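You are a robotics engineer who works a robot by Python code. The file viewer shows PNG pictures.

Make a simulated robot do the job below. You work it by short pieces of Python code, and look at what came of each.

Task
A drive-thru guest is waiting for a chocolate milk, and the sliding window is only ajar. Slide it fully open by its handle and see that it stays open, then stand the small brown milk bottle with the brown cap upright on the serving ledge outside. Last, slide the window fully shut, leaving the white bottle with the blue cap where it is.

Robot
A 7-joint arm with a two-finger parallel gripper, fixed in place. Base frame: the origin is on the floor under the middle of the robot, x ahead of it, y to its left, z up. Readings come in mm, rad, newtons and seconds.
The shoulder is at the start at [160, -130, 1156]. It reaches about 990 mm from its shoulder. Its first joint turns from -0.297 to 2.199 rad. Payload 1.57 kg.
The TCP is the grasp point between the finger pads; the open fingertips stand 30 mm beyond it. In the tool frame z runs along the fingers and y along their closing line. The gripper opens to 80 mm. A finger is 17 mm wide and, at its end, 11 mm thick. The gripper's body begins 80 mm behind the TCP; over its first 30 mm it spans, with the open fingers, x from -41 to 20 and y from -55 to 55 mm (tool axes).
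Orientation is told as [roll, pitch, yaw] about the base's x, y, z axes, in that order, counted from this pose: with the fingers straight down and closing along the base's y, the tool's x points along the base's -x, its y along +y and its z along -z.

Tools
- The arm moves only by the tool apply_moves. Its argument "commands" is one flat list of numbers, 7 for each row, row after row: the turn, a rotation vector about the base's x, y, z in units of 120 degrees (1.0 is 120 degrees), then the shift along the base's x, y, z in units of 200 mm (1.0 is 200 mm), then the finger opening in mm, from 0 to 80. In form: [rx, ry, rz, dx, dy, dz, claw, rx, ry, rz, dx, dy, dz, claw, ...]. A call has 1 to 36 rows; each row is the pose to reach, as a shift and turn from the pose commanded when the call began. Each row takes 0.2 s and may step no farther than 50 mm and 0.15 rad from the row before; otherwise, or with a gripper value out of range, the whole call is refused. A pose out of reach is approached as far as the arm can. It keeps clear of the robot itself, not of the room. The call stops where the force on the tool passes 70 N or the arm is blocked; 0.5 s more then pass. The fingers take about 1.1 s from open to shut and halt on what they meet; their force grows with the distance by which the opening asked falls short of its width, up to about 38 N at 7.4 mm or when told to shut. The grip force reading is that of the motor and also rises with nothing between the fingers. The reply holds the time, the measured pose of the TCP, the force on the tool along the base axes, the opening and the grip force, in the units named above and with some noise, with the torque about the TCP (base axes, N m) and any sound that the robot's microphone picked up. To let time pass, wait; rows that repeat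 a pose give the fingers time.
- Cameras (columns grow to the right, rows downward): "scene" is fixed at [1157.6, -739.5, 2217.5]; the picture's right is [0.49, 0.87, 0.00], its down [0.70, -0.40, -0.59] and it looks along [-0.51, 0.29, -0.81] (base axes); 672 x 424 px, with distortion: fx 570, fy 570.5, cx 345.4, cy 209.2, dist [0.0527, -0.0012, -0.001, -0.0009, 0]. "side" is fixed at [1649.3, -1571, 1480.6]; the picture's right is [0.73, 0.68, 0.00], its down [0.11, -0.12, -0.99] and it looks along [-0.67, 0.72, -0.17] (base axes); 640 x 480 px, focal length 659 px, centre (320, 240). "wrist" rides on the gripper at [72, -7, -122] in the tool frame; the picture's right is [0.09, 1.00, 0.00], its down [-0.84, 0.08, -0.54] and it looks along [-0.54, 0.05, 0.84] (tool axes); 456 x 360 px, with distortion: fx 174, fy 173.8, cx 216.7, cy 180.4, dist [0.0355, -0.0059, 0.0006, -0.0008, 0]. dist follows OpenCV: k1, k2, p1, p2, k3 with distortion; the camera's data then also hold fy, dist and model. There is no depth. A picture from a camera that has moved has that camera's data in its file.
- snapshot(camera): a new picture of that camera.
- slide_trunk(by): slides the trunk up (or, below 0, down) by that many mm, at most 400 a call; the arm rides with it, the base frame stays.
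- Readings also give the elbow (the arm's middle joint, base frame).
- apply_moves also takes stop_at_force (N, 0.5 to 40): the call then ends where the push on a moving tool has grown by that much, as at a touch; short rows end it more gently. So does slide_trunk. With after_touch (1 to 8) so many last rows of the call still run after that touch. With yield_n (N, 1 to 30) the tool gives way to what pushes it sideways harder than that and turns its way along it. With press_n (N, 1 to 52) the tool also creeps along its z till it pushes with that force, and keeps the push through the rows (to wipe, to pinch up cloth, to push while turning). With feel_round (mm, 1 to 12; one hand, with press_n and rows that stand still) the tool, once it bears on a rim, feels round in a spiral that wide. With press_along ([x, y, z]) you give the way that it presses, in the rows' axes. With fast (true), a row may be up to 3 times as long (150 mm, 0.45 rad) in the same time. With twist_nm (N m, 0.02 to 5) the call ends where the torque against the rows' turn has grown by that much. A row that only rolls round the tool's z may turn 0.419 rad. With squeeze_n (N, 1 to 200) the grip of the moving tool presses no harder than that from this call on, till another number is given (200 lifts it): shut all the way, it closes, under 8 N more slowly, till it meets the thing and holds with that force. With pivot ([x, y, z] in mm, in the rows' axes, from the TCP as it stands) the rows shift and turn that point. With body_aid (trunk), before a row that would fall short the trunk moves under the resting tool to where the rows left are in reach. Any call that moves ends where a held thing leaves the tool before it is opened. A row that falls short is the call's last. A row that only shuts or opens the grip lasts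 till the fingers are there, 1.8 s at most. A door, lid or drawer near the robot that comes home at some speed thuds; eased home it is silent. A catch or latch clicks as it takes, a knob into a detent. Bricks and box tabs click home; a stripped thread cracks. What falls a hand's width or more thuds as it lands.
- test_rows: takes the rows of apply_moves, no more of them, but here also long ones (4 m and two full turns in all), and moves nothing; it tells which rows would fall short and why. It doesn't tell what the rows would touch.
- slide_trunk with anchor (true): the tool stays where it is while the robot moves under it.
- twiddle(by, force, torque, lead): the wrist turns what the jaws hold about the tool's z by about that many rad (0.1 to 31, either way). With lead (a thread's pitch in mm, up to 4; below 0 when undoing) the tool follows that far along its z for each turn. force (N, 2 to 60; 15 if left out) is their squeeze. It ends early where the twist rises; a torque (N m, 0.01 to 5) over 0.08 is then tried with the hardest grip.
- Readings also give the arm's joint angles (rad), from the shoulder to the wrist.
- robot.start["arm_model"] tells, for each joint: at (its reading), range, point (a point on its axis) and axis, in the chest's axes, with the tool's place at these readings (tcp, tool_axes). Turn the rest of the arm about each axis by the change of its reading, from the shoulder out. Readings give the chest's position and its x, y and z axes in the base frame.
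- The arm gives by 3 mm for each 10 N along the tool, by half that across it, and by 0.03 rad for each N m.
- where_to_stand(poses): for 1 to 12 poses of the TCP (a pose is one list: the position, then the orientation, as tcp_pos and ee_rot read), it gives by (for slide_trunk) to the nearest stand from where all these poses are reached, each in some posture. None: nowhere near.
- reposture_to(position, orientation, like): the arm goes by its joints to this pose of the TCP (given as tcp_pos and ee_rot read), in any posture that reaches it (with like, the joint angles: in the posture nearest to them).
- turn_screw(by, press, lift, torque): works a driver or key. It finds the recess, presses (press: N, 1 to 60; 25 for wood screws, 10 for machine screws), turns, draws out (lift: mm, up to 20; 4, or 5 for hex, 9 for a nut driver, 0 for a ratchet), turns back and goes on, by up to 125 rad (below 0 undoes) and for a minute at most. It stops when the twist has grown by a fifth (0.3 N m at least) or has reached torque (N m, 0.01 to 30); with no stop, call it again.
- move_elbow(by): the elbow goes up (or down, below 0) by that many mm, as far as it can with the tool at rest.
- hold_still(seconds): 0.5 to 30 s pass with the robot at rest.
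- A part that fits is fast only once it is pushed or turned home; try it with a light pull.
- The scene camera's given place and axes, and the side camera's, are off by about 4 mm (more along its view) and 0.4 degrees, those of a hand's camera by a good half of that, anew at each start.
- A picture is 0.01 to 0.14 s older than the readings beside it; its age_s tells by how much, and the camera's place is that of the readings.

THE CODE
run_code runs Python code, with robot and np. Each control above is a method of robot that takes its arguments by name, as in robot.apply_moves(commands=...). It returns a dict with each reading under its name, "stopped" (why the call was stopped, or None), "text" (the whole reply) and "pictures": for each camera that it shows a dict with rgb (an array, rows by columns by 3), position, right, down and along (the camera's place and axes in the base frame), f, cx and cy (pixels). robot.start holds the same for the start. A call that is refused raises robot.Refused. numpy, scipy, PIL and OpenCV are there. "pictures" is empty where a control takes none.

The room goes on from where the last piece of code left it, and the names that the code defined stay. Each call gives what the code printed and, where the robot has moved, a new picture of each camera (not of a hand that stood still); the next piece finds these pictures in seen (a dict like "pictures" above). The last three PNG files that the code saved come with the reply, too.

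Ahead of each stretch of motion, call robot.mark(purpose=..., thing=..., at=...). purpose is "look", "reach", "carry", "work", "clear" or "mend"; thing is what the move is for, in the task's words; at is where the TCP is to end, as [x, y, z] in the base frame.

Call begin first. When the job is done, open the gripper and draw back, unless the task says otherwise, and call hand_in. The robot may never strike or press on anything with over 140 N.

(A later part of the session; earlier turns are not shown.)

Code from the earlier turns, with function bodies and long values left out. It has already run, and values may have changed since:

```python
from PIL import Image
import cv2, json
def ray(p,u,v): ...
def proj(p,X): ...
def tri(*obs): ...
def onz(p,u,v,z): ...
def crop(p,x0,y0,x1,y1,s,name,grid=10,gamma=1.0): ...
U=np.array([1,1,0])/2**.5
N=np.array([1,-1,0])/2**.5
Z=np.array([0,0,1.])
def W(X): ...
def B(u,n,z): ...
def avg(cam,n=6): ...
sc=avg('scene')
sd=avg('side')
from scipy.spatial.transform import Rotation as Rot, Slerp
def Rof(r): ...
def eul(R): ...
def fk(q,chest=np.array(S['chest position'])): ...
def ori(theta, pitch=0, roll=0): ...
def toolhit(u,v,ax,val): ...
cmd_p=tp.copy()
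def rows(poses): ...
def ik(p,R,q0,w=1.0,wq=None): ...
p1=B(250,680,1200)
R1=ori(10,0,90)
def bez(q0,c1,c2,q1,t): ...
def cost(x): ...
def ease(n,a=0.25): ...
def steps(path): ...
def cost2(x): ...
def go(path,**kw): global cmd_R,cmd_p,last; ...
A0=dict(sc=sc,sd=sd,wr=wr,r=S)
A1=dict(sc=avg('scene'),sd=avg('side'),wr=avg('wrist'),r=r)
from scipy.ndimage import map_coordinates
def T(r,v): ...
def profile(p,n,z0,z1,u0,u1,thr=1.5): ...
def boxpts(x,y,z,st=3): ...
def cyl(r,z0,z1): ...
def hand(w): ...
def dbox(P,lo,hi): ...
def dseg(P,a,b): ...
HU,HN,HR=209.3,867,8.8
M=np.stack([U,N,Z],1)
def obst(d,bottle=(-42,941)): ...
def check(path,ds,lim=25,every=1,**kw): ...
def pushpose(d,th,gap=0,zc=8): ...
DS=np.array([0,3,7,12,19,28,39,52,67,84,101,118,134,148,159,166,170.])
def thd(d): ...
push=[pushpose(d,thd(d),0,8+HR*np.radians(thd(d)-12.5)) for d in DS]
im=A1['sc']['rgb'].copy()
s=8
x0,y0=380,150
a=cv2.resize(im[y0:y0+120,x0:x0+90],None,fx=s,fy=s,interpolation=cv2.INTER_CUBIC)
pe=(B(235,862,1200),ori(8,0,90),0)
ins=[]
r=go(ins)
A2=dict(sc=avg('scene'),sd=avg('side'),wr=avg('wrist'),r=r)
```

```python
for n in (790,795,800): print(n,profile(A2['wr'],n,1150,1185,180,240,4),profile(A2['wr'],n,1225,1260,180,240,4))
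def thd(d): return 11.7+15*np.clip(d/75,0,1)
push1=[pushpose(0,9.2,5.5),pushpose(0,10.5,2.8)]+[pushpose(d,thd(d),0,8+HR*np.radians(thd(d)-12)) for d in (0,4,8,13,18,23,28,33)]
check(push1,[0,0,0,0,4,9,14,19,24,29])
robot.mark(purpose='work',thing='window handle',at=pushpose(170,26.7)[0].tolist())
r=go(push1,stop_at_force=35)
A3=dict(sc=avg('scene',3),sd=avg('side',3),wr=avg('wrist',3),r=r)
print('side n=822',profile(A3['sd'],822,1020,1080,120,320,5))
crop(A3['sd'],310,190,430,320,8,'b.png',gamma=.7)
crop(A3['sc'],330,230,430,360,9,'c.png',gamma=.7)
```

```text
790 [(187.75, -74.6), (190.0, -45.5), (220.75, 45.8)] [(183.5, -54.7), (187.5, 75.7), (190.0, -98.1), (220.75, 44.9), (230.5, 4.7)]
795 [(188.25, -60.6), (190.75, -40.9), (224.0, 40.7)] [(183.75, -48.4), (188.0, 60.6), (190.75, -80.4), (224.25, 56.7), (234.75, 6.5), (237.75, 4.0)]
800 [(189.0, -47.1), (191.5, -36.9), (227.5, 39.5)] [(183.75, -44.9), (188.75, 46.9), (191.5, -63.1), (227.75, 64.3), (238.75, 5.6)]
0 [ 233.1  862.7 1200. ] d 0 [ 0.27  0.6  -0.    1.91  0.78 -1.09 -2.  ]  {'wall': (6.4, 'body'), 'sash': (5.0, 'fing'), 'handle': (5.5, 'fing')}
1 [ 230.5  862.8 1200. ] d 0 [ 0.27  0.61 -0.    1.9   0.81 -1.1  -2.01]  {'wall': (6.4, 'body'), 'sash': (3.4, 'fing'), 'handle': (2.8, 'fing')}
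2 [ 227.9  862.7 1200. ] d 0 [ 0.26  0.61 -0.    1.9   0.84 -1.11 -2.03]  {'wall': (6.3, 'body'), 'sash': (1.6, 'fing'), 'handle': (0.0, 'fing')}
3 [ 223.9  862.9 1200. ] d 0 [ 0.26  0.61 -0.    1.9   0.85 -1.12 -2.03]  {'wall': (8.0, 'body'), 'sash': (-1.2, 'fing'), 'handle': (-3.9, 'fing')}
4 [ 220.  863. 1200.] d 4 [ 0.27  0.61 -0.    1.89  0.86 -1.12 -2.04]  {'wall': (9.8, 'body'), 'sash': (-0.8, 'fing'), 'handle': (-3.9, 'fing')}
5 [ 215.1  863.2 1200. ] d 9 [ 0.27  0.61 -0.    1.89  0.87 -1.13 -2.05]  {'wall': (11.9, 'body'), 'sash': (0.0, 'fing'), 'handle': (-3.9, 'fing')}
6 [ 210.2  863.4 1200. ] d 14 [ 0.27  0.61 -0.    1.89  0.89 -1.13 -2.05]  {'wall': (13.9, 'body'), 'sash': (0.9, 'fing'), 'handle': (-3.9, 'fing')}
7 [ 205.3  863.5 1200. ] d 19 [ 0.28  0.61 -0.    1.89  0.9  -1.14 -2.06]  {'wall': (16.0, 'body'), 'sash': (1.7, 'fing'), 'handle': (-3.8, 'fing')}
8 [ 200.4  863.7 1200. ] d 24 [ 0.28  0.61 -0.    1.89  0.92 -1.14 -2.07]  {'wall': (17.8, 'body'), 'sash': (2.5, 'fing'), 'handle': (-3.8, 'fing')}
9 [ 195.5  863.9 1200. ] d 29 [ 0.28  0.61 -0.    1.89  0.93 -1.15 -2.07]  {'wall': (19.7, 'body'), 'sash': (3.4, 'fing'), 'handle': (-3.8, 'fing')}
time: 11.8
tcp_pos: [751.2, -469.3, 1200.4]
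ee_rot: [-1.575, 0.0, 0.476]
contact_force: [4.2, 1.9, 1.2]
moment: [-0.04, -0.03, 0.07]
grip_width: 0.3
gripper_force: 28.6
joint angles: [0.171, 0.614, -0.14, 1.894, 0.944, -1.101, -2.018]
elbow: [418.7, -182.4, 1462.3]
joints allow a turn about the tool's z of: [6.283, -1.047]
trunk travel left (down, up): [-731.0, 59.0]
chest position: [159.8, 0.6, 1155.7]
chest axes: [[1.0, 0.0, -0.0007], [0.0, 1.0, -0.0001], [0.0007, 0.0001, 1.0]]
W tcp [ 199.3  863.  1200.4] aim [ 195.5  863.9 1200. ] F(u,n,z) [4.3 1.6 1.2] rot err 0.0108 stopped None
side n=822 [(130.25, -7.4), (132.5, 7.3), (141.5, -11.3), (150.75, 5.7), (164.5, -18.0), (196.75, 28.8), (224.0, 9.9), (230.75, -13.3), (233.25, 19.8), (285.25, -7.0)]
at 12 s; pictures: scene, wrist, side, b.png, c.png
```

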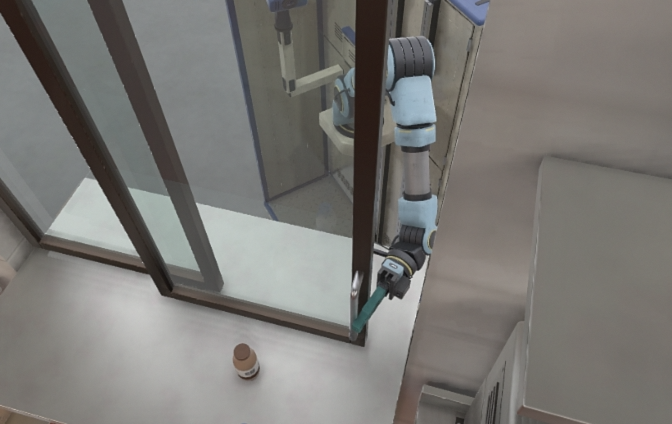

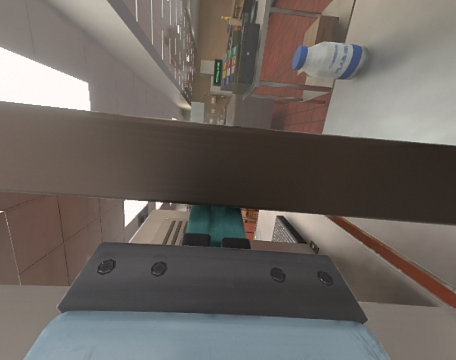

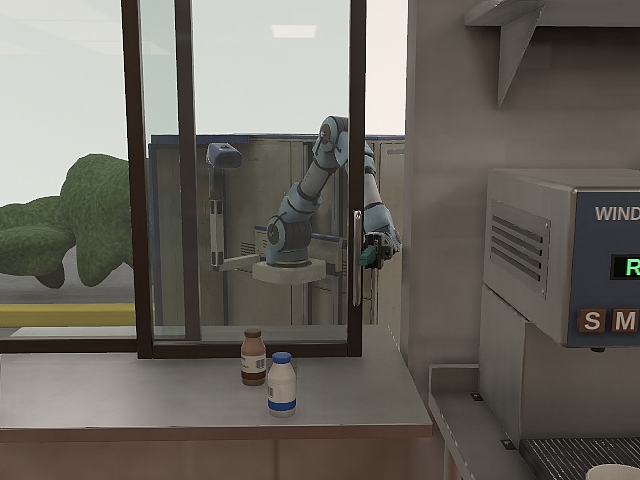

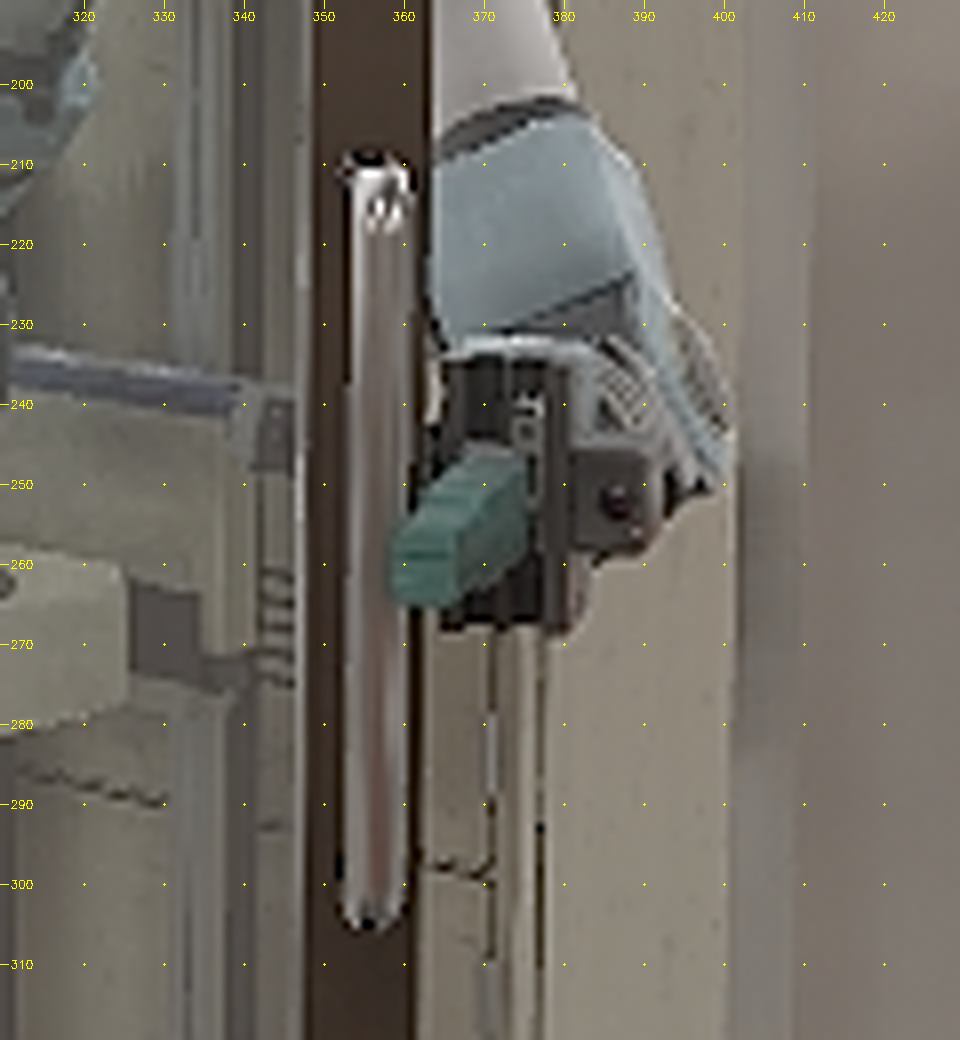

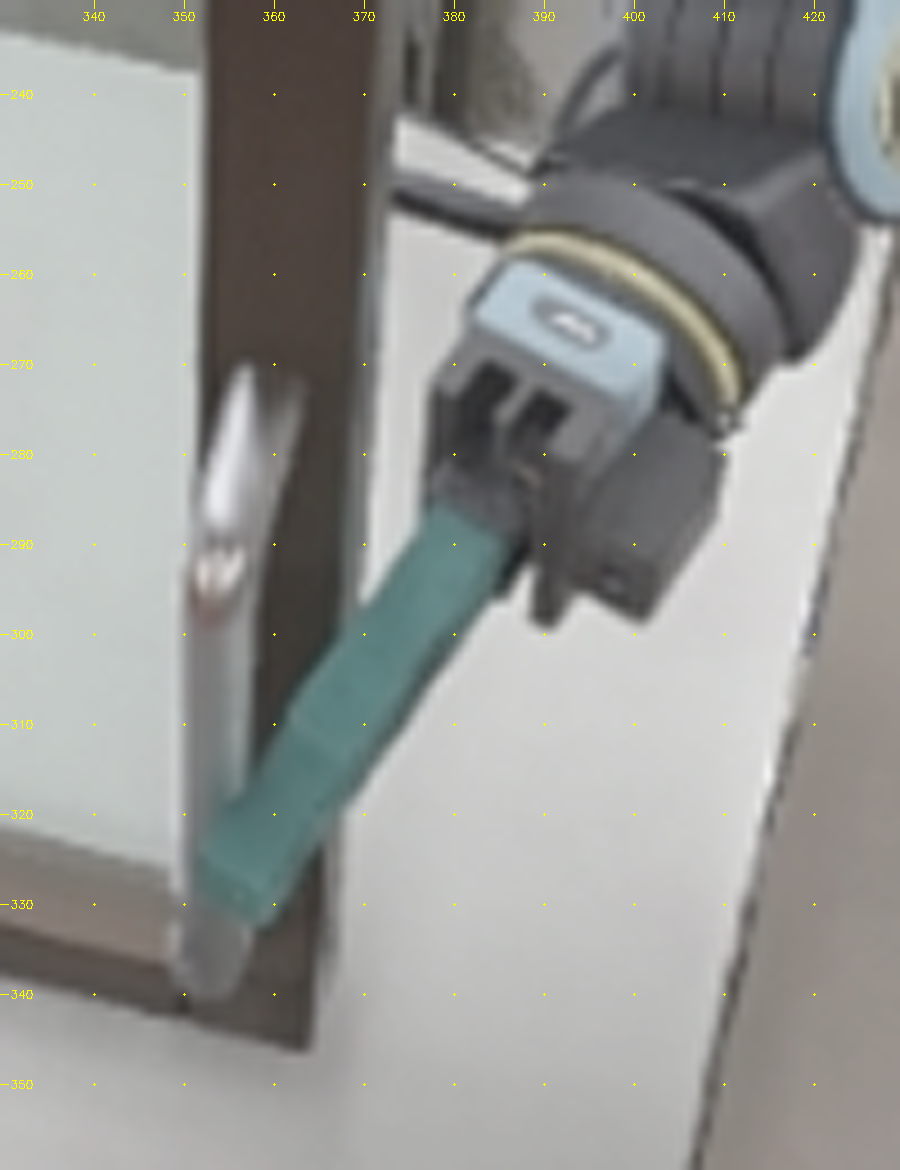

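```python
D1=172
DS=33+(D1+3-33)*ease(12,.4)
push2=[pushpose(d,thd(d),0,8+HR*np.radians(thd(d)-12)) for d in DS]
print(steps(push2));check(push2,DS,every=3)
GT,GP=72,43
RG_=ori(GT,GP,0)
def grasp(d,back=0,g=0,z=1195): return (B(HU-d,HN,z)-RG_[:,2]*(8+back),RG_,g)
def regrip(d,pa,Ra,n=20):
    out=[];pre=grasp(d,48)[0];end=grasp(d)[0];sl=Slerp([0,1],Rot.from_matrix([Ra,RG_]))
    for t in ease(n,.2):
        R=sl(t).as_matrix()
        out.append((bez(pa,pa+U*45-N*10,pre+U*8-Z*5,pre,t),R,0 if t<.5 else 32))
    return out
rg=regrip(D1,push2[-1][0],push2[-1][1],22)
print(steps(push2+rg));check(rg+[grasp(D1,b,32) for b in (36,24,12,0)],D1,lim=40)
```

```text
(np.float64(16.6), 0.053)
0 [ 192.9  864.  1200. ] d 36 [ 0.28  0.61 -0.    1.88  0.94 -1.15 -2.08]  {'wall': (20.7, 'body'), 'sash': (7.5, 'fing'), 'handle': (0.0, 'fing')}
3 [ 158.5  865.4 1200. ] d 71 [ 0.31  0.63 -0.    1.86  1.03 -1.2  -2.12]  {'sash': (13.4, 'fing'), 'handle': (0.0, 'fing')}
6 [ 108.7  865.6 1200. ] d 121 [ 0.4   0.59 -0.    1.93  0.96 -1.18 -2.07]  {'sash': (14.1, 'fing'), 'handle': (0.0, 'fing')}
9 [  64.9  865.6 1200. ] d 164 [ 0.48  0.57 -0.    1.98  0.87 -1.16 -2.01]  {'sash': (14.1, 'fing'), 'handle': (0.0, 'fing')}
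11 [  54.4  865.6 1200. ] d 175 [ 0.5   0.56 -0.    1.99  0.84 -1.15 -2.  ]  {'sash': (14.1, 'fing'), 'handle': (0.0, 'fing')}
(np.float64(16.6), 0.11)
0 [  55.6  865.3 1200. ] d 172 [ 0.49  0.57 -0.    1.98  0.86 -1.16 -1.99]  {'sash': (12.6, 'fing'), 'handle': (-2.0, 'fing')}
1 [  59.1  864.5 1200.1] d 172 [ 0.48  0.58  0.    1.96  0.91 -1.17 -1.97]  {'sash': (15.8, 'fing'), 'handle': (-0.2, 'fing')}
2 [  63.8  863.4 1200.5] d 172 [ 0.45  0.59  0.    1.93  0.99 -1.19 -1.95]  {'sash': (19.9, 'fing'), 'handle': (1.9, 'fing')}
3 [  68.9  862.2 1201.3] d 172 [ 0.43  0.6   0.    1.89  1.08 -1.22 -1.91]  {'sash': (23.8, 'fing'), 'handle': (3.5, 'fing')}
4 [  73.3  861.  1202.5] d 172 [ 0.4   0.62  0.    1.85  1.18 -1.24 -1.88]  {'sash': (26.9, 'fing'), 'handle': (4.0, 'fing')}
5 [  77.   859.9 1204. ] d 172 [ 0.38  0.63  0.    1.8   1.27 -1.26 -1.85]  {'wall': (31.9, 'wrist'), 'sash': (28.9, 'fing'), 'handle': (3.8, 'fing')}
6 [  79.9  859.  1205.8] d 172 [ 0.37  0.64  0.    1.75  1.35 -1.27 -1.82]  {'wall': (17.4, 'wrist'), 'sash': (30.0, 'fing'), 'handle': (3.9, 'fing')}
7 [  82.1  858.1 1207.8] d 172 [ 0.36  0.65  0.    1.7   1.44 -1.29 -1.79]  {'wall': (4.6, 'wrist'), 'sash': (30.8, 'fing'), 'handle': (4.6, 'fing')}
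8 [  83.7  857.4 1210. ] d 172 [ 0.35  0.66  0.    1.65  1.52 -1.31 -1.76]  {'wall': (-6.2, 'wrist'), 'sash': (31.5, 'fing'), 'handle': (5.6, 'fing')}
9 [  84.7  856.8 1212.3] d 172 [ 0.35  0.66  0.    1.6   1.59 -1.32 -1.73]  {'wall': (-14.1, 'wrist'), 'sash': (32.0, 'fing'), 'handle': (6.8, 'fing')}
10 [  85.2  856.2 1214.7] d 172 [ 0.35  0.67  0.    1.55  1.67 -1.34 -1.7 ]  {'wall': (-18.8, 'wrist'), 'sash': (20.1, 'fing'), 'handle': (3.1, 'fing')}
11 [  85.2  855.8 1217.2] d 172 [ 0.35  0.68  0.    1.5   1.74 -1.35 -1.67]  {'wall': (-21.7, 'wrist'), 'sash': (18.5, 'fing'), 'handle': (3.3, 'fing')}
12 [  84.9  855.4 1219.6] d 172 [ 0.35  0.68  0.    1.45  1.81 -1.36 -1.64]  {'wall': (-22.8, 'wrist'), 'sash': (16.8, 'fing'), 'glass': (37.8, 'fing'), 'handle': (4.3, 'fing')}
13 [  84.2  855.1 1222. ] d 172 [ 0.36  0.68  0.    1.4   1.88 -1.38 -1.61]  {'wall': (-22.2, 'wrist'), 'sash': (15.2, 'fing'), 'glass': (35.5, 'fing'), 'handle': (5.0, 'fing')}
14 [  83.3  854.8 1224.3] d 172 [ 0.37  0.68  0.    1.36  1.95 -1.39 -1.58]  {'wall': (-19.8, 'wrist'), 'sash': (13.8, 'fing'), 'glass': (33.7, 'fing'), 'handle': (5.4, 'fing')}
15 [  82.2  854.6 1226.5] d 172 [ 0.38  0.69  0.    1.31  2.02 -1.39 -1.54]  {'wall': (-15.7, 'wrist'), 'sash': (12.6, 'fing'), 'glass': (32.3, 'fing'), 'handle': (6.1, 'fing')}
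16 [  80.9  854.5 1228.5] d 172 [ 0.39  0.68  0.    1.27  2.09 -1.4  -1.5 ]  {'wall': (-10.2, 'wrist'), 'sash': (11.6, 'fing'), 'glass': (31.5, 'fing'), 'handle': (7.2, 'fing')}
17 [  79.5  854.4 1230.2] d 172 [ 0.41  0.68  0.    1.24  2.15 -1.41 -1.46]  {'wall': (-3.2, 'wrist'), 'sash': (10.9, 'fing'), 'glass': (31.1, 'fing'), 'handle': (8.5, 'fing')}
18 [  78.2  854.4 1231.6] d 172 [ 0.42  0.68  0.    1.21  2.21 -1.41 -1.42]  {'wall': (4.6, 'wrist'), 'sash': (10.6, 'fing'), 'glass': (30.5, 'fing'), 'handle': (9.9, 'fing')}
19 [  77.2  854.3 1232.6] d 172 [ 0.43  0.68  0.    1.19  2.26 -1.41 -1.38]  {'wall': (11.8, 'wrist'), 'sash': (10.5, 'fing'), 'glass': (29.4, 'fing'), 'handle': (11.0, 'fing')}
20 [  76.5  854.3 1233. ] d 172 [ 0.44  0.67  0.    1.18  2.29 -1.4  -1.36]  {'wall': (16.9, 'wrist'), 'sash': (10.6, 'fing'), 'glass': (28.8, 'fing'), 'handle': (11.7, 'fing')}
21 [  76.3  854.3 1233.2] d 172 [ 0.45  0.67  0.    1.17  2.31 -1.4  -1.35]  {'wall': (18.7, 'wrist'), 'sash': (10.6, 'fing'), 'glass': (28.6, 'fing'), 'handle': (12.0, 'fing')}
22 [  67.9  857.1 1225. ] d 172 [ 0.46  0.68 -0.    1.19  2.3  -1.38 -1.34]  {'wall': (27.1, 'wrist'), 'sash': (7.1, 'fing'), 'glass': (28.2, 'fing'), 'handle': (7.8, 'fing')}
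23 [  59.6  859.8 1216.8] d 172 [ 0.47  0.68 -0.    1.21  2.3  -1.36 -1.34]  {'wall': (35.4, 'wrist'), 'sash': (6.6, 'fing'), 'glass': (28.2, 'fing'), 'handle': (7.2, 'fing')}
24 [  51.2  862.5 1208.6] d 172 [ 0.49  0.69 -0.    1.22  2.29 -1.33 -1.33]  {'sash': (6.6, 'fing'), 'glass': (25.0, 'fing'), 'handle': (7.2, 'fing')}
25 [  42.9  865.2 1200.5] d 172 [ 0.5   0.69 -0.    1.23  2.28 -1.31 -1.33]  {'sash': (6.6, 'fing'), 'glass': (24.2, 'fing'), 'handle': (7.2, 'fing')}
at 12 s; pictures: none, as the robot has not moved
```

```python
D1=188
DS=33+(D1+3-33)*ease(13,.4)
push2=[pushpose(d,thd(d),0,8+HR*np.radians(thd(d)-12)) for d in DS]
def regrip(d,pa,n=22):
    out=[];pre=grasp(d,48)[0]
    a0=np.array([26.7,0,90]);a1=np.array([GT,GP,0.])
    for t in ease(n,.2):
        a=bez(a0,np.array([28,25,70.]),np.array([50,43,20.]),a1,t)
        out.append((bez(pa,pa+U*48-N*8,pre+U*6-N*3,pre,t),ori(*a),0 if t<.6 else 32))
    return out
rg=regrip(D1,push2[-1][0],22)
print(steps(push2+rg));check(rg+[grasp(D1,b,32) for b in (24,0)],D1+3,lim=40)
```

```text
(np.float64(17.1), 0.137)
0 [  39.7  865.4 1200. ] d 191 [ 0.53  0.55 -0.    2.    0.82 -1.13 -1.98]  {'sash': (15.1, 'fing'), 'handle': (1.0, 'fing')}
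1 [  43.4  864.7 1200.1] d 191 [ 0.52  0.54  0.    1.99  0.85 -1.09 -1.98]  {'sash': (17.7, 'fing'), 'handle': (3.6, 'fing')}
2 [  48.4  863.8 1200.6] d 191 [ 0.51  0.52  0.    1.98  0.92 -1.03 -1.98]  {'sash': (21.3, 'fing'), 'handle': (7.0, 'fing')}
3 [  53.6  862.6 1201.5] d 191 [ 0.5   0.5   0.    1.96  1.   -0.97 -1.98]  {'sash': (24.9, 'fing'), 'handle': (10.2, 'fing')}
4 [  58.3  861.5 1202.9] d 191 [ 0.48  0.48  0.    1.93  1.11 -0.91 -1.99]  {'sash': (27.8, 'fing'), 'handle': (12.5, 'fing')}
5 [  62.   860.4 1204.6] d 191 [ 0.47  0.47  0.    1.9   1.22 -0.87 -2.  ]  {'sash': (30.0, 'fing'), 'handle': (13.8, 'fing')}
6 [  64.8  859.3 1206.7] d 191 [ 0.47  0.46  0.    1.86  1.35 -0.85 -2.02]  {'sash': (31.5, 'fing'), 'handle': (14.2, 'fing')}
7 [  67.   858.3 1208.9] d 191 [ 0.46  0.46  0.    1.82  1.48 -0.84 -2.03]  {'sash': (32.3, 'fing'), 'handle': (14.2, 'fing')}
8 [  68.4  857.4 1211.4] d 191 [ 0.45  0.46  0.    1.78  1.6  -0.84 -2.03]  {'sash': (32.5, 'fing'), 'handle': (14.2, 'fing')}
9 [  69.2  856.6 1214. ] d 191 [ 0.45  0.46  0.    1.73  1.72 -0.86 -2.03]  {'sash': (32.3, 'fing'), 'handle': (14.2, 'fing')}
10 [  69.6  855.9 1216.6] d 191 [ 0.45  0.47  0.    1.68  1.83 -0.89 -2.01]  {'sash': (31.8, 'fing'), 'handle': (14.5, 'fing')}
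11 [  69.4  855.2 1219.2] d 191 [ 0.45  0.48  0.    1.63  1.92 -0.92 -1.97]  {'sash': (31.3, 'fing'), 'handle': (14.9, 'fing')}
12 [  68.9  854.7 1221.8] d 191 [ 0.45  0.5   0.    1.58  2.   -0.97 -1.92]  {'sash': (16.8, 'fing'), 'handle': (2.4, 'fing')}
13 [  68.   854.2 1224.3] d 191 [ 0.45  0.51  0.    1.53  2.07 -1.02 -1.86]  {'sash': (16.1, 'fing'), 'handle': (1.7, 'fing')}
14 [  67.   853.9 1226.5] d 191 [ 0.45  0.53 -0.    1.48  2.13 -1.07 -1.79]  {'sash': (16.3, 'fing'), 'glass': (40.0, 'fing'), 'handle': (3.6, 'fing')}
15 [  65.7  853.7 1228.6] d 191 [ 0.46  0.55 -0.    1.43  2.18 -1.13 -1.72]  {'sash': (15.0, 'fing'), 'glass': (37.7, 'fing'), 'handle': (6.0, 'fing')}
16 [  64.4  853.6 1230.3] d 191 [ 0.46  0.57 -0.    1.38  2.22 -1.18 -1.64]  {'sash': (13.8, 'fing'), 'glass': (35.9, 'fing'), 'handle': (7.6, 'fing')}
17 [  63.1  853.6 1231.7] d 191 [ 0.46  0.59 -0.    1.33  2.25 -1.24 -1.55]  {'wall': (39.0, 'wrist'), 'sash': (12.8, 'fing'), 'glass': (34.9, 'fing'), 'handle': (8.9, 'fing')}
18 [  61.9  853.8 1232.6] d 191 [ 0.47  0.62 -0.    1.28  2.28 -1.29 -1.47]  {'wall': (37.5, 'wrist'), 'sash': (12.1, 'fing'), 'glass': (33.2, 'fing'), 'handle': (10.6, 'fing')}
19 [  61.   854.1 1233.1] d 191 [ 0.47  0.64 -0.    1.24  2.29 -1.34 -1.41]  {'wall': (36.1, 'wrist'), 'sash': (11.8, 'fing'), 'glass': (31.4, 'fing'), 'handle': (12.0, 'fing')}
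20 [  60.4  854.3 1233.2] d 191 [ 0.47  0.65 -0.    1.21  2.3  -1.37 -1.37]  {'wall': (35.1, 'wrist'), 'sash': (11.6, 'fing'), 'glass': (30.4, 'fing'), 'handle': (12.9, 'fing')}
21 [  60.3  854.3 1233.2] d 191 [ 0.47  0.66 -0.    1.2   2.3  -1.38 -1.36]  {'wall': (34.7, 'wrist'), 'sash': (11.6, 'fing'), 'glass': (30.2, 'fing'), 'handle': (13.2, 'fing')}
22 [  43.6  859.8 1216.8] d 191 [ 0.5   0.67 -0.    1.23  2.29 -1.33 -1.34]  {'sash': (7.6, 'fing'), 'glass': (29.1, 'fing'), 'handle': (6.3, 'fing')}
23 [  26.9  865.2 1200.5] d 191 [ 0.52  0.68 -0.    1.25  2.28 -1.29 -1.33]  {'sash': (7.6, 'fing'), 'glass': (25.1, 'fing'), 'handle': (6.3, 'fing')}
at 12 s; pictures: none, as the robot has not moved
```

```python
D1=180
DS=33+(D1+3-33)*ease(13,.4)
push2=[pushpose(d,thd(d),0,8+HR*np.radians(thd(d)-12)) for d in DS]
robot.mark(purpose='work',thing='window handle',at=push2[-1][0].tolist())
r=go(push2)
def sash_d(p=None,lo=-260,hi=320):
    p=p or avg('side',3)
    return profile(p,822,1640,1720,lo,hi,15)
print(sash_d(A0['sd']),sash_d())
```

```text
time: 14.6
tcp_pos: [647.3, -576.4, 1201.2]
ee_rot: [-1.572, 0.004, 0.328]
contact_force: [4.1, 3.4, 1.1]
moment: [0.02, 0.0, 0.04]
grip_width: 0.3
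gripper_force: 28.6
joint angles: [0.325, 0.569, -0.239, 2.004, 0.838, -1.066, -1.901]
elbow: [392.1, -216.8, 1477.2]
joints allow a turn about the tool's z of: [6.283, -1.571]
trunk travel left (down, up): [-731.0, 59.0]
chest position: [159.8, 0.4, 1155.6]
chest axes: [[1.0, 0.0, -0.0007], [0.0, 1.0, 0.0], [0.0007, 0.0, 1.0]]
W tcp [  50.1  865.3 1201.2] aim [  46.4  865.6 1200. ] F(u,n,z) [5.3 0.5 1.1] rot err 0.0096 stopped None
[(-254.0, 41.0), (-248.75, 47.4), (-205.0, -84.0), (-172.0, 37.3), (-168.25, 40.8), (190.25, -55.1), (226.5, 95.2), (287.0, -65.6)] [(-205.0, -82.7), (-172.0, 37.9), (-168.25, 39.8), (15.25, -63.6), (49.5, 80.6), (287.0, -64.9)]
at 15 s; pictures: scene, wrist, side
```

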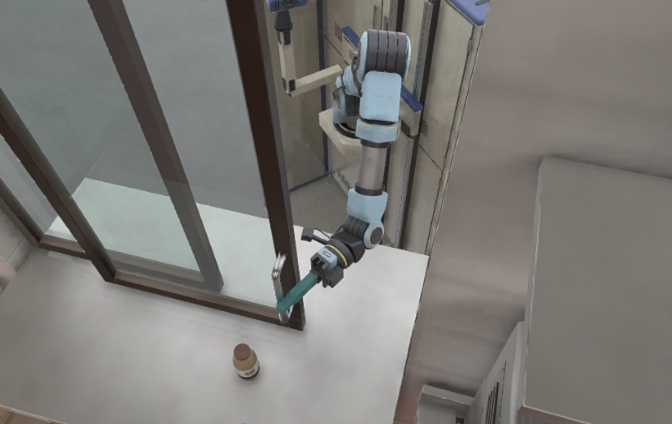

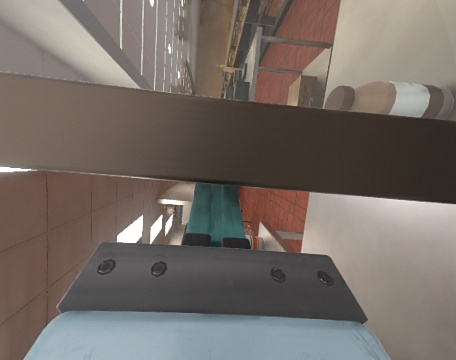

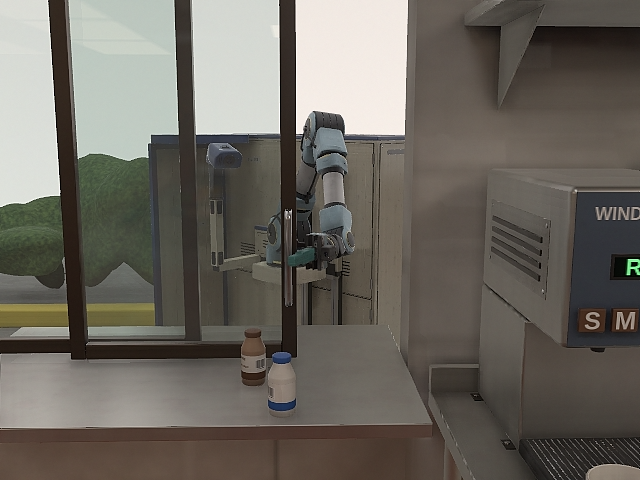

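```python
D1=177.5
rg=regrip(D1,cmd_p,22)
rg=[(p,R,0 if i<15 else 32) for i,(p,R,g) in enumerate(rg)]
print(steps(rg));check(rg,D1,lim=30,every=2)
print(robot.test_rows(commands=rows(rg+[grasp(D1,0,32),grasp(300),grasp(430)]))['text'])
robot.mark(purpose='reach',thing='window handle',at=grasp(D1)[0].tolist())
r=go(rg)
A4=dict(sc=avg('scene',3),sd=avg('side',3),wr=avg('wrist',3),r=r)
print(sash_d(A4['sd']))
def overlay(p,pts,name,s=3,box=None,gamma=.8):
    x0,y0,x1,y1=box or (0,0,p['rgb'].shape[1],p['rgb'].shape[0])
    a=(255*(p['rgb'][y0:y1,x0:x1]/255.)**gamma).astype(np.uint8)
    a=cv2.resize(a,None,fx=s,fy=s,interpolation=cv2.INTER_CUBIC)
    for u_,v_ in proj(p,pts):
        if abs(u_)<3000 and abs(v_)<3000: cv2.circle(a,(int((u_-x0+.5)*s),int((v_-y0+.5)*s)),1,(255,0,0),-1)
    Image.fromarray(a).save(name)
def barpts(d): return np.array([B(HU-d+HR*np.cos(a),HN+HR*np.sin(a),z) for a in np.linspace(0,6.28,24) for z in (1130,1160,1230,1270)])
overlay(A4['wr'],barpts(D1),'a.png')
overlay(A4['sc'],barpts(D1),'b.png',6,(240,180,440,350))
```

```text
(np.float64(5.5), 0.137)
0 [  47.7  865.4 1200. ] d 178 [ 0.51  0.56 -0.    1.99  0.84 -1.13 -1.99]  {'sash': (10.2, 'fing'), 'handle': (-3.9, 'fing')}
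2 [  56.4  863.8 1200.6] d 178 [ 0.49  0.52  0.    1.97  0.93 -1.04 -1.99]  {'sash': (16.4, 'fing'), 'handle': (2.1, 'fing')}
4 [  66.5  861.5 1202.9] d 178 [ 0.47  0.49  0.    1.92  1.13 -0.92 -2.  ]  {'sash': (23.2, 'fing'), 'handle': (7.9, 'fing')}
6 [  73.3  859.3 1206.7] d 178 [ 0.45  0.47  0.    1.85  1.37 -0.86 -2.03]  {'sash': (27.2, 'fing'), 'handle': (10.0, 'fing')}
8 [  77.3  857.4 1211.4] d 178 [ 0.44  0.47  0.    1.77  1.62 -0.85 -2.04]  {'sash': (28.8, 'fing'), 'handle': (9.7, 'fing')}
10 [  78.8  855.9 1216.6] d 178 [ 0.43  0.48  0.    1.67  1.84 -0.9  -2.01]  {'sash': (28.5, 'fing'), 'handle': (10.2, 'fing')}
12 [  78.5  854.7 1221.8] d 178 [ 0.43  0.5   0.    1.57  2.01 -0.98 -1.92]  {'sash': (27.8, 'fing'), 'handle': (11.1, 'fing')}
14 [  77.   853.9 1226.5] d 178 [ 0.44  0.54 -0.    1.47  2.14 -1.09 -1.79]  {'sash': (27.8, 'fing'), 'handle': (7.4, 'fing')}
16 [  74.7  853.6 1230.3] d 178 [ 0.44  0.58 -0.    1.36  2.22 -1.2  -1.63]  {'sash': (12.2, 'fing'), 'handle': (5.2, 'fing')}
18 [  72.3  853.8 1232.6] d 178 [ 0.45  0.63 -0.    1.26  2.28 -1.31 -1.47]  {'wall': (27.0, 'wrist'), 'sash': (11.0, 'fing'), 'handle': (9.0, 'fing')}
20 [  70.9  854.3 1233.2] d 178 [ 0.45  0.66 -0.    1.19  2.3  -1.38 -1.37]  {'wall': (24.6, 'wrist'), 'sash': (10.7, 'fing'), 'glass': (28.9, 'fing'), 'handle': (11.6, 'fing')}
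21 [  70.8  854.3 1233.2] d 178 [ 0.45  0.67 -0.    1.18  2.3  -1.39 -1.35]  {'wall': (24.2, 'wrist'), 'sash': (10.6, 'fing'), 'glass': (28.6, 'fing'), 'handle': (12.0, 'fing')}
every row is in reach
time: 19.5
tcp_pos: [653.7, -552.8, 1233.6]
ee_rot: [-0.008, -0.823, -2.036]
contact_force: [0.1, 0.2, 0.5]
moment: [0.03, -0.01, 0.01]
grip_width: 32.1
gripper_force: 0.1
joint angles: [0.4, 0.663, -0.094, 1.194, 2.354, -1.367, -1.377]
elbow: [416.0, -239.6, 1451.2]
joints allow a turn about the tool's z of: [4.538, -1.745]
trunk travel left (down, up): [-731.0, 59.0]
chest position: [160.7, 0.0, 1155.4]
chest axes: [[1.0, 0.0, -0.0006], [0.0, 1.0, 0.0002], [0.0006, -0.0002, 1.0]]
W tcp [  71.3  853.1 1233.6] aim [  70.8  854.3 1233.2] F(u,n,z) [ 0.2 -0.1  0.5] rot err 0.0061 stopped None
[(-205.0, -82.8), (-172.0, 37.9), (-168.25, 39.9), (13.75, -81.5), (47.75, 58.8), (287.0, -65.0)]
at 19 s; pictures: scene, wrist, side, a.png, b.png
```

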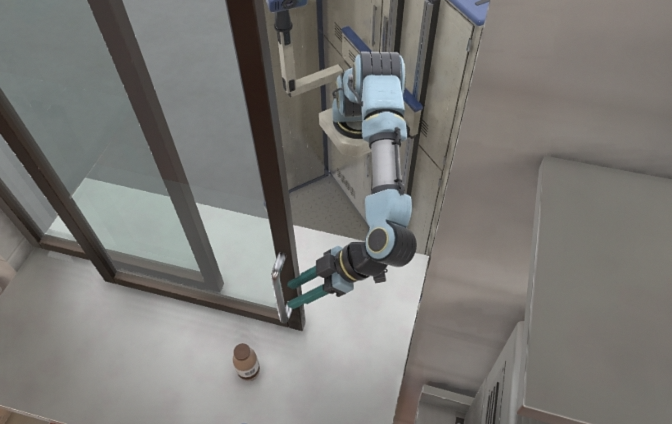

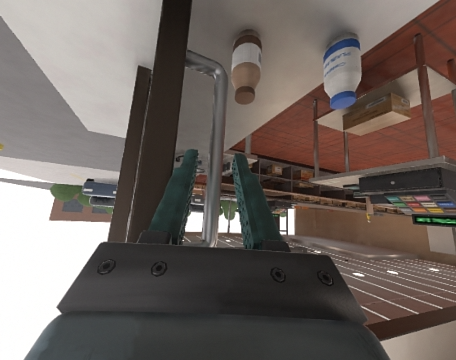

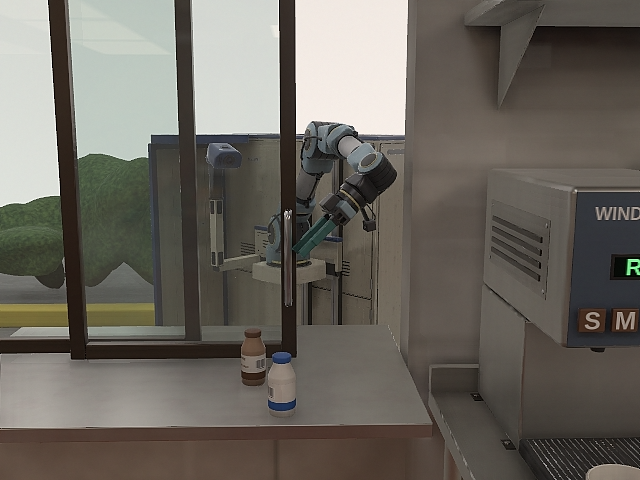

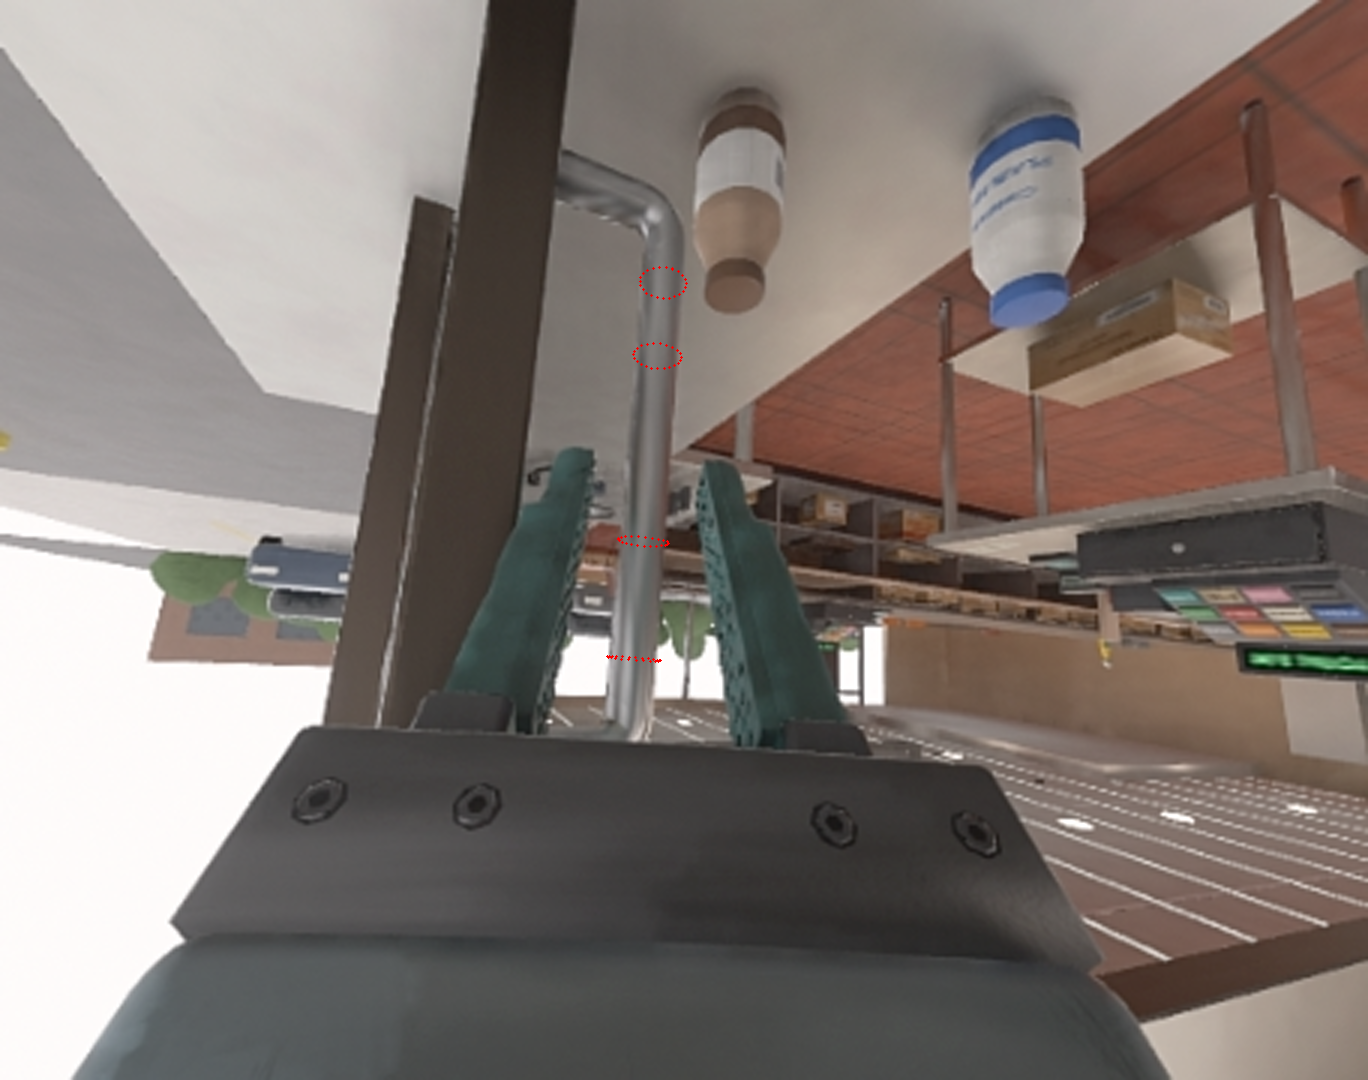

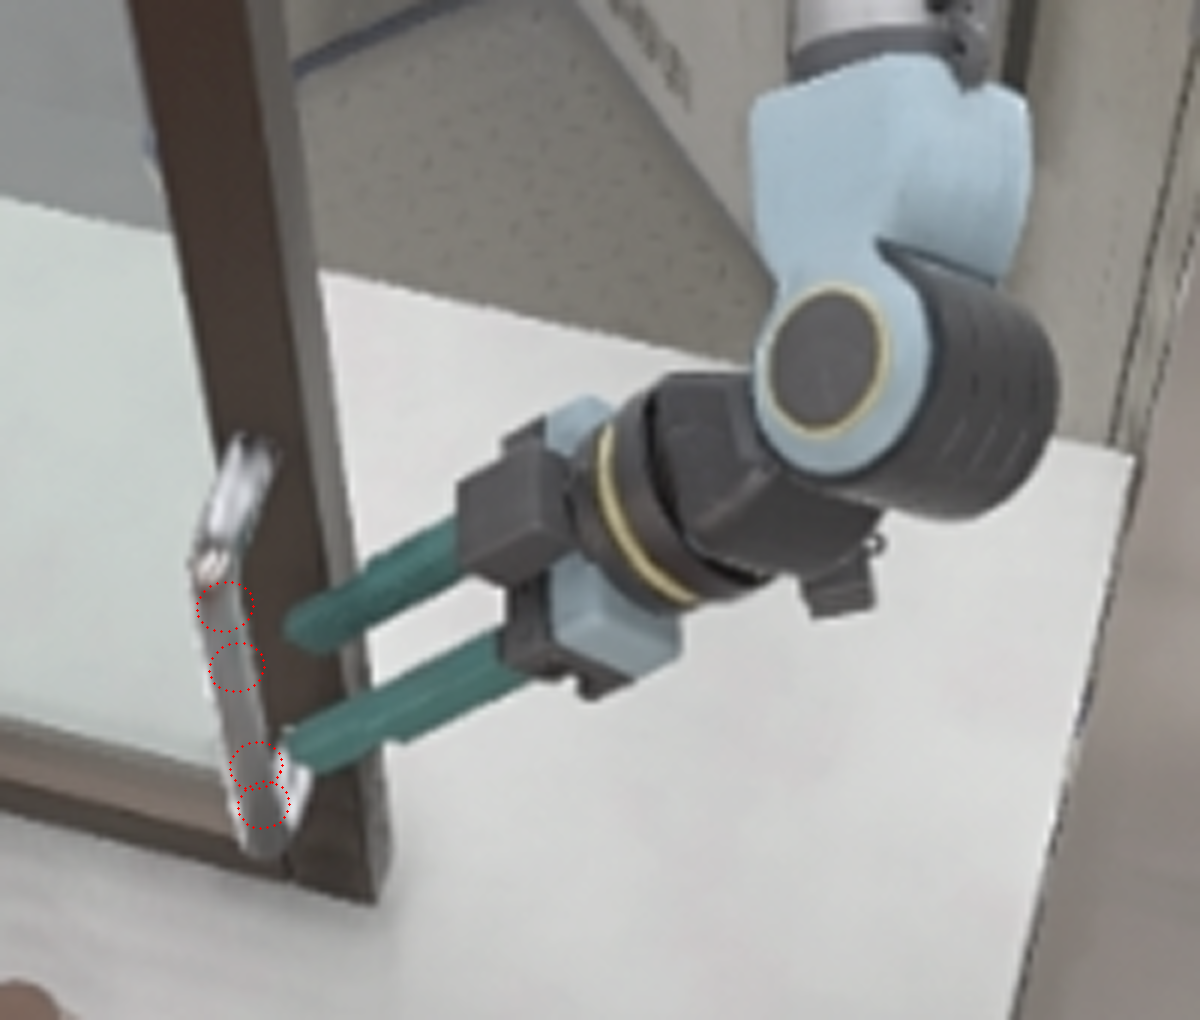

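```python
D1=179
ap=[grasp(D1,48*(1-t),32) for t in ease(6,.5)]+[grasp(D1,0,0)]
print(steps(ap))
robot.mark(purpose='reach',thing='window handle',at=grasp(D1)[0].tolist())
r=go(ap)
DS=np.linspace(D1,430,6);check([grasp(d,0,16) for d in DS],DS,lim=60)
```

```text
(np.float64(12.0), 0.0)
time: 21.7
tcp_pos: [638.7, -586.9, 1201.3]
ee_rot: [0.007, -0.825, -2.051]
contact_force: [3.5, -3.5, 0.6]
moment: [0.0, -0.08, -0.06]
grip_width: 16.0
gripper_force: 38.2
joint angles: [0.454, 0.684, -0.098, 1.25, 2.335, -1.271, -1.346]
elbow: [413.3, -256.8, 1442.4]
joints allow a turn about the tool's z of: [4.538, -1.745]
trunk travel left (down, up): [-731.0, 59.0]
chest position: [160.9, -0.2, 1155.4]
chest axes: [[1.0, 0.0, -0.0008], [0.0, 1.0, 0.0004], [0.0008, -0.0004, 1.0]]
W tcp [  36.6  866.6 1201.3] aim [  35.9  865.2 1200.5] F(u,n,z) [-0.   4.9  0.6] rot err 0.0077 stopped None
0 [  35.9  865.2 1200.5] d 179 [ 0.51  0.69 -0.    1.24  2.28 -1.3  -1.33]  {'wall': (59.1, 'wrist'), 'sash': (14.6, 'fing'), 'glass': (32.2, 'fing'), 'handle': (-0.8, 'fing')}
1 [ -14.3  865.2 1200.5] d 229 [ 0.59  0.66 -0.    1.3   2.26 -1.23 -1.36]  {'sash': (14.6, 'fing'), 'glass': (32.2, 'fing'), 'handle': (-0.8, 'fing')}
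2 [ -64.5  865.2 1200.5] d 279 [ 0.67  0.63 -0.    1.34  2.24 -1.16 -1.39]  {'sash': (14.6, 'fing'), 'glass': (32.2, 'fing'), 'handle': (-0.8, 'fing')}
3 [-114.7  865.2 1200.5] d 330 [ 0.75  0.62 -0.    1.35  2.23 -1.1  -1.44]  {'sash': (14.6, 'fing'), 'glass': (32.2, 'fing'), 'handle': (-0.8, 'fing')}
4 [-164.9  865.2 1200.5] d 380 [ 0.83  0.63 -0.    1.35  2.22 -1.04 -1.49]  {'fixed': (59.1, 'body'), 'sash': (14.6, 'fing'), 'glass': (32.2, 'fing'), 'handle': (-0.8, 'fing')}
5 [-215.1  865.2 1200.5] d 430 [ 0.91  0.64 -0.    1.33  2.23 -0.98 -1.55]  {'fixed': (32.3, 'body'), 'sash': (14.6, 'fing'), 'glass': (32.2, 'fing'), 'handle': (-0.8, 'fing')}
at 22 s; pictures: scene, wrist, side
```

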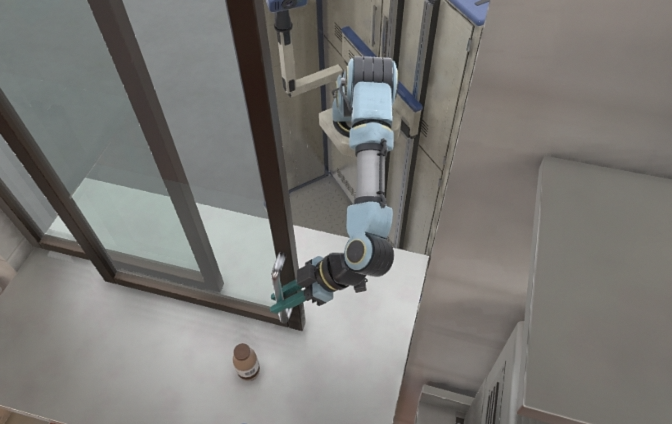

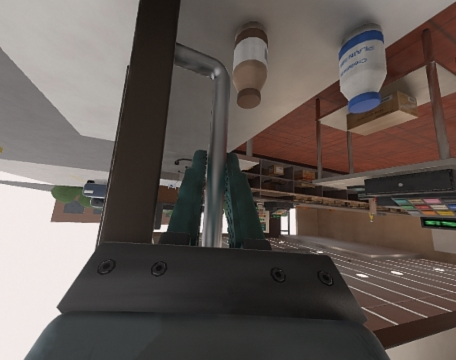

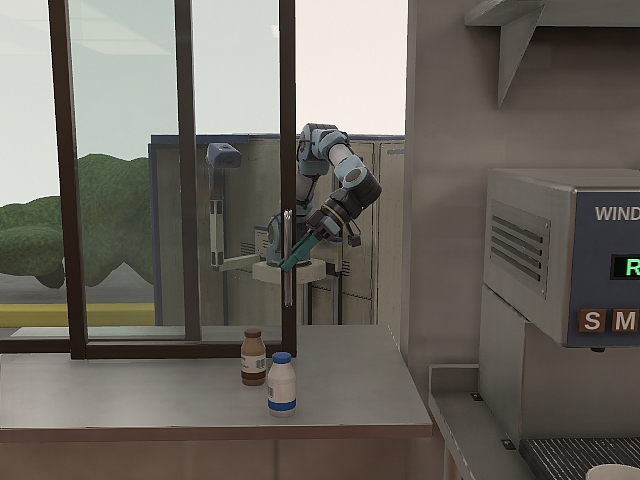

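```python
HN=868.5
robot.mark(purpose='work',thing='sliding window, by its handle',at=grasp(410)[0].tolist())
r=go([grasp(D1+(325-D1)*t) for t in ease(11,.4)])
if not r['stopped'] and np.linalg.norm(r['contact_force'])<20:
    r=go([grasp(d) for d in np.arange(330,436,5)],stop_at_force=15)
A5=dict(sc=avg('scene',3),sd=avg('side',3),wr=avg('wrist',3),r=r)
print(sash_d(A5['sd']))
crop(A5['sc'],0,150,300,350,4,'a.png',grid=20,gamma=.7)
```

```text
time: 24.3
tcp_pos: [536.3, -688.4, 1202.2]
ee_rot: [0.007, -0.82, -2.043]
contact_force: [1.7, 5.8, -0.2]
moment: [-0.07, -0.18, 0.22]
grip_width: 16.0
gripper_force: 38.0
joint angles: [0.651, 0.623, -0.145, 1.36, 2.318, -1.054, -1.473]
elbow: [369.0, -296.4, 1460.4]
joints allow a turn about the tool's z of: [4.712, -1.571]
trunk travel left (down, up): [-731.0, 59.0]
chest position: [160.1, 0.4, 1154.2]
chest axes: [[1.0, 0.0, -0.0006], [0.0, 1.0, 0.0], [0.0006, 0.0, 1.0]]
W tcp [-107.6  866.  1202.2] aim [-110.1  866.7 1200.5] F(u,n,z) [ 5.3 -2.9 -0.2] rot err 0.0063 stopped None
time: 26.6
tcp_pos: [517.3, -708.2, 1200.1]
ee_rot: [0.006, -0.818, -2.045]
contact_force: [2.1, 3.8, 0.2]
moment: [0.27, 0.02, -0.06]
grip_width: 16.0
gripper_force: 38.2
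joint angles: [0.7, 0.621, -0.14, 1.363, 2.313, -1.023, -1.501]
elbow: [358.1, -302.5, 1462.7]
joints allow a turn about the tool's z of: [4.712, -1.571]
trunk travel left (down, up): [-731.0, 59.0]
chest position: [160.0, 0.1, 1154.2]
chest axes: [[1.0, -0.0002, -0.0006], [0.0002, 1.0, 0.0002], [0.0006, -0.0002, 1.0]]
stopped in row 9: the force on the tool changed by as much as was asked; the commanded pose now lies on the row's line, as far along as the tool got
W tcp [-135.   866.6 1200.1] aim [-220.1  866.7 1200.5] F(u,n,z) [ 4.2 -1.2  0.2] rot err 0.0049 stopped stopped in row 9: the force on the tool changed by as much as was asked; the commanded pose now lies on the row's line, as far along as the tool got
[(-205.0, -81.9), (-172.0, 37.6), (-168.25, 40.9), (-157.0, -91.9), (-123.0, 46.0), (-120.0, 38.4), (287.0, -65.1)]
at 27 s; pictures: scene, wrist, side, a.png
```

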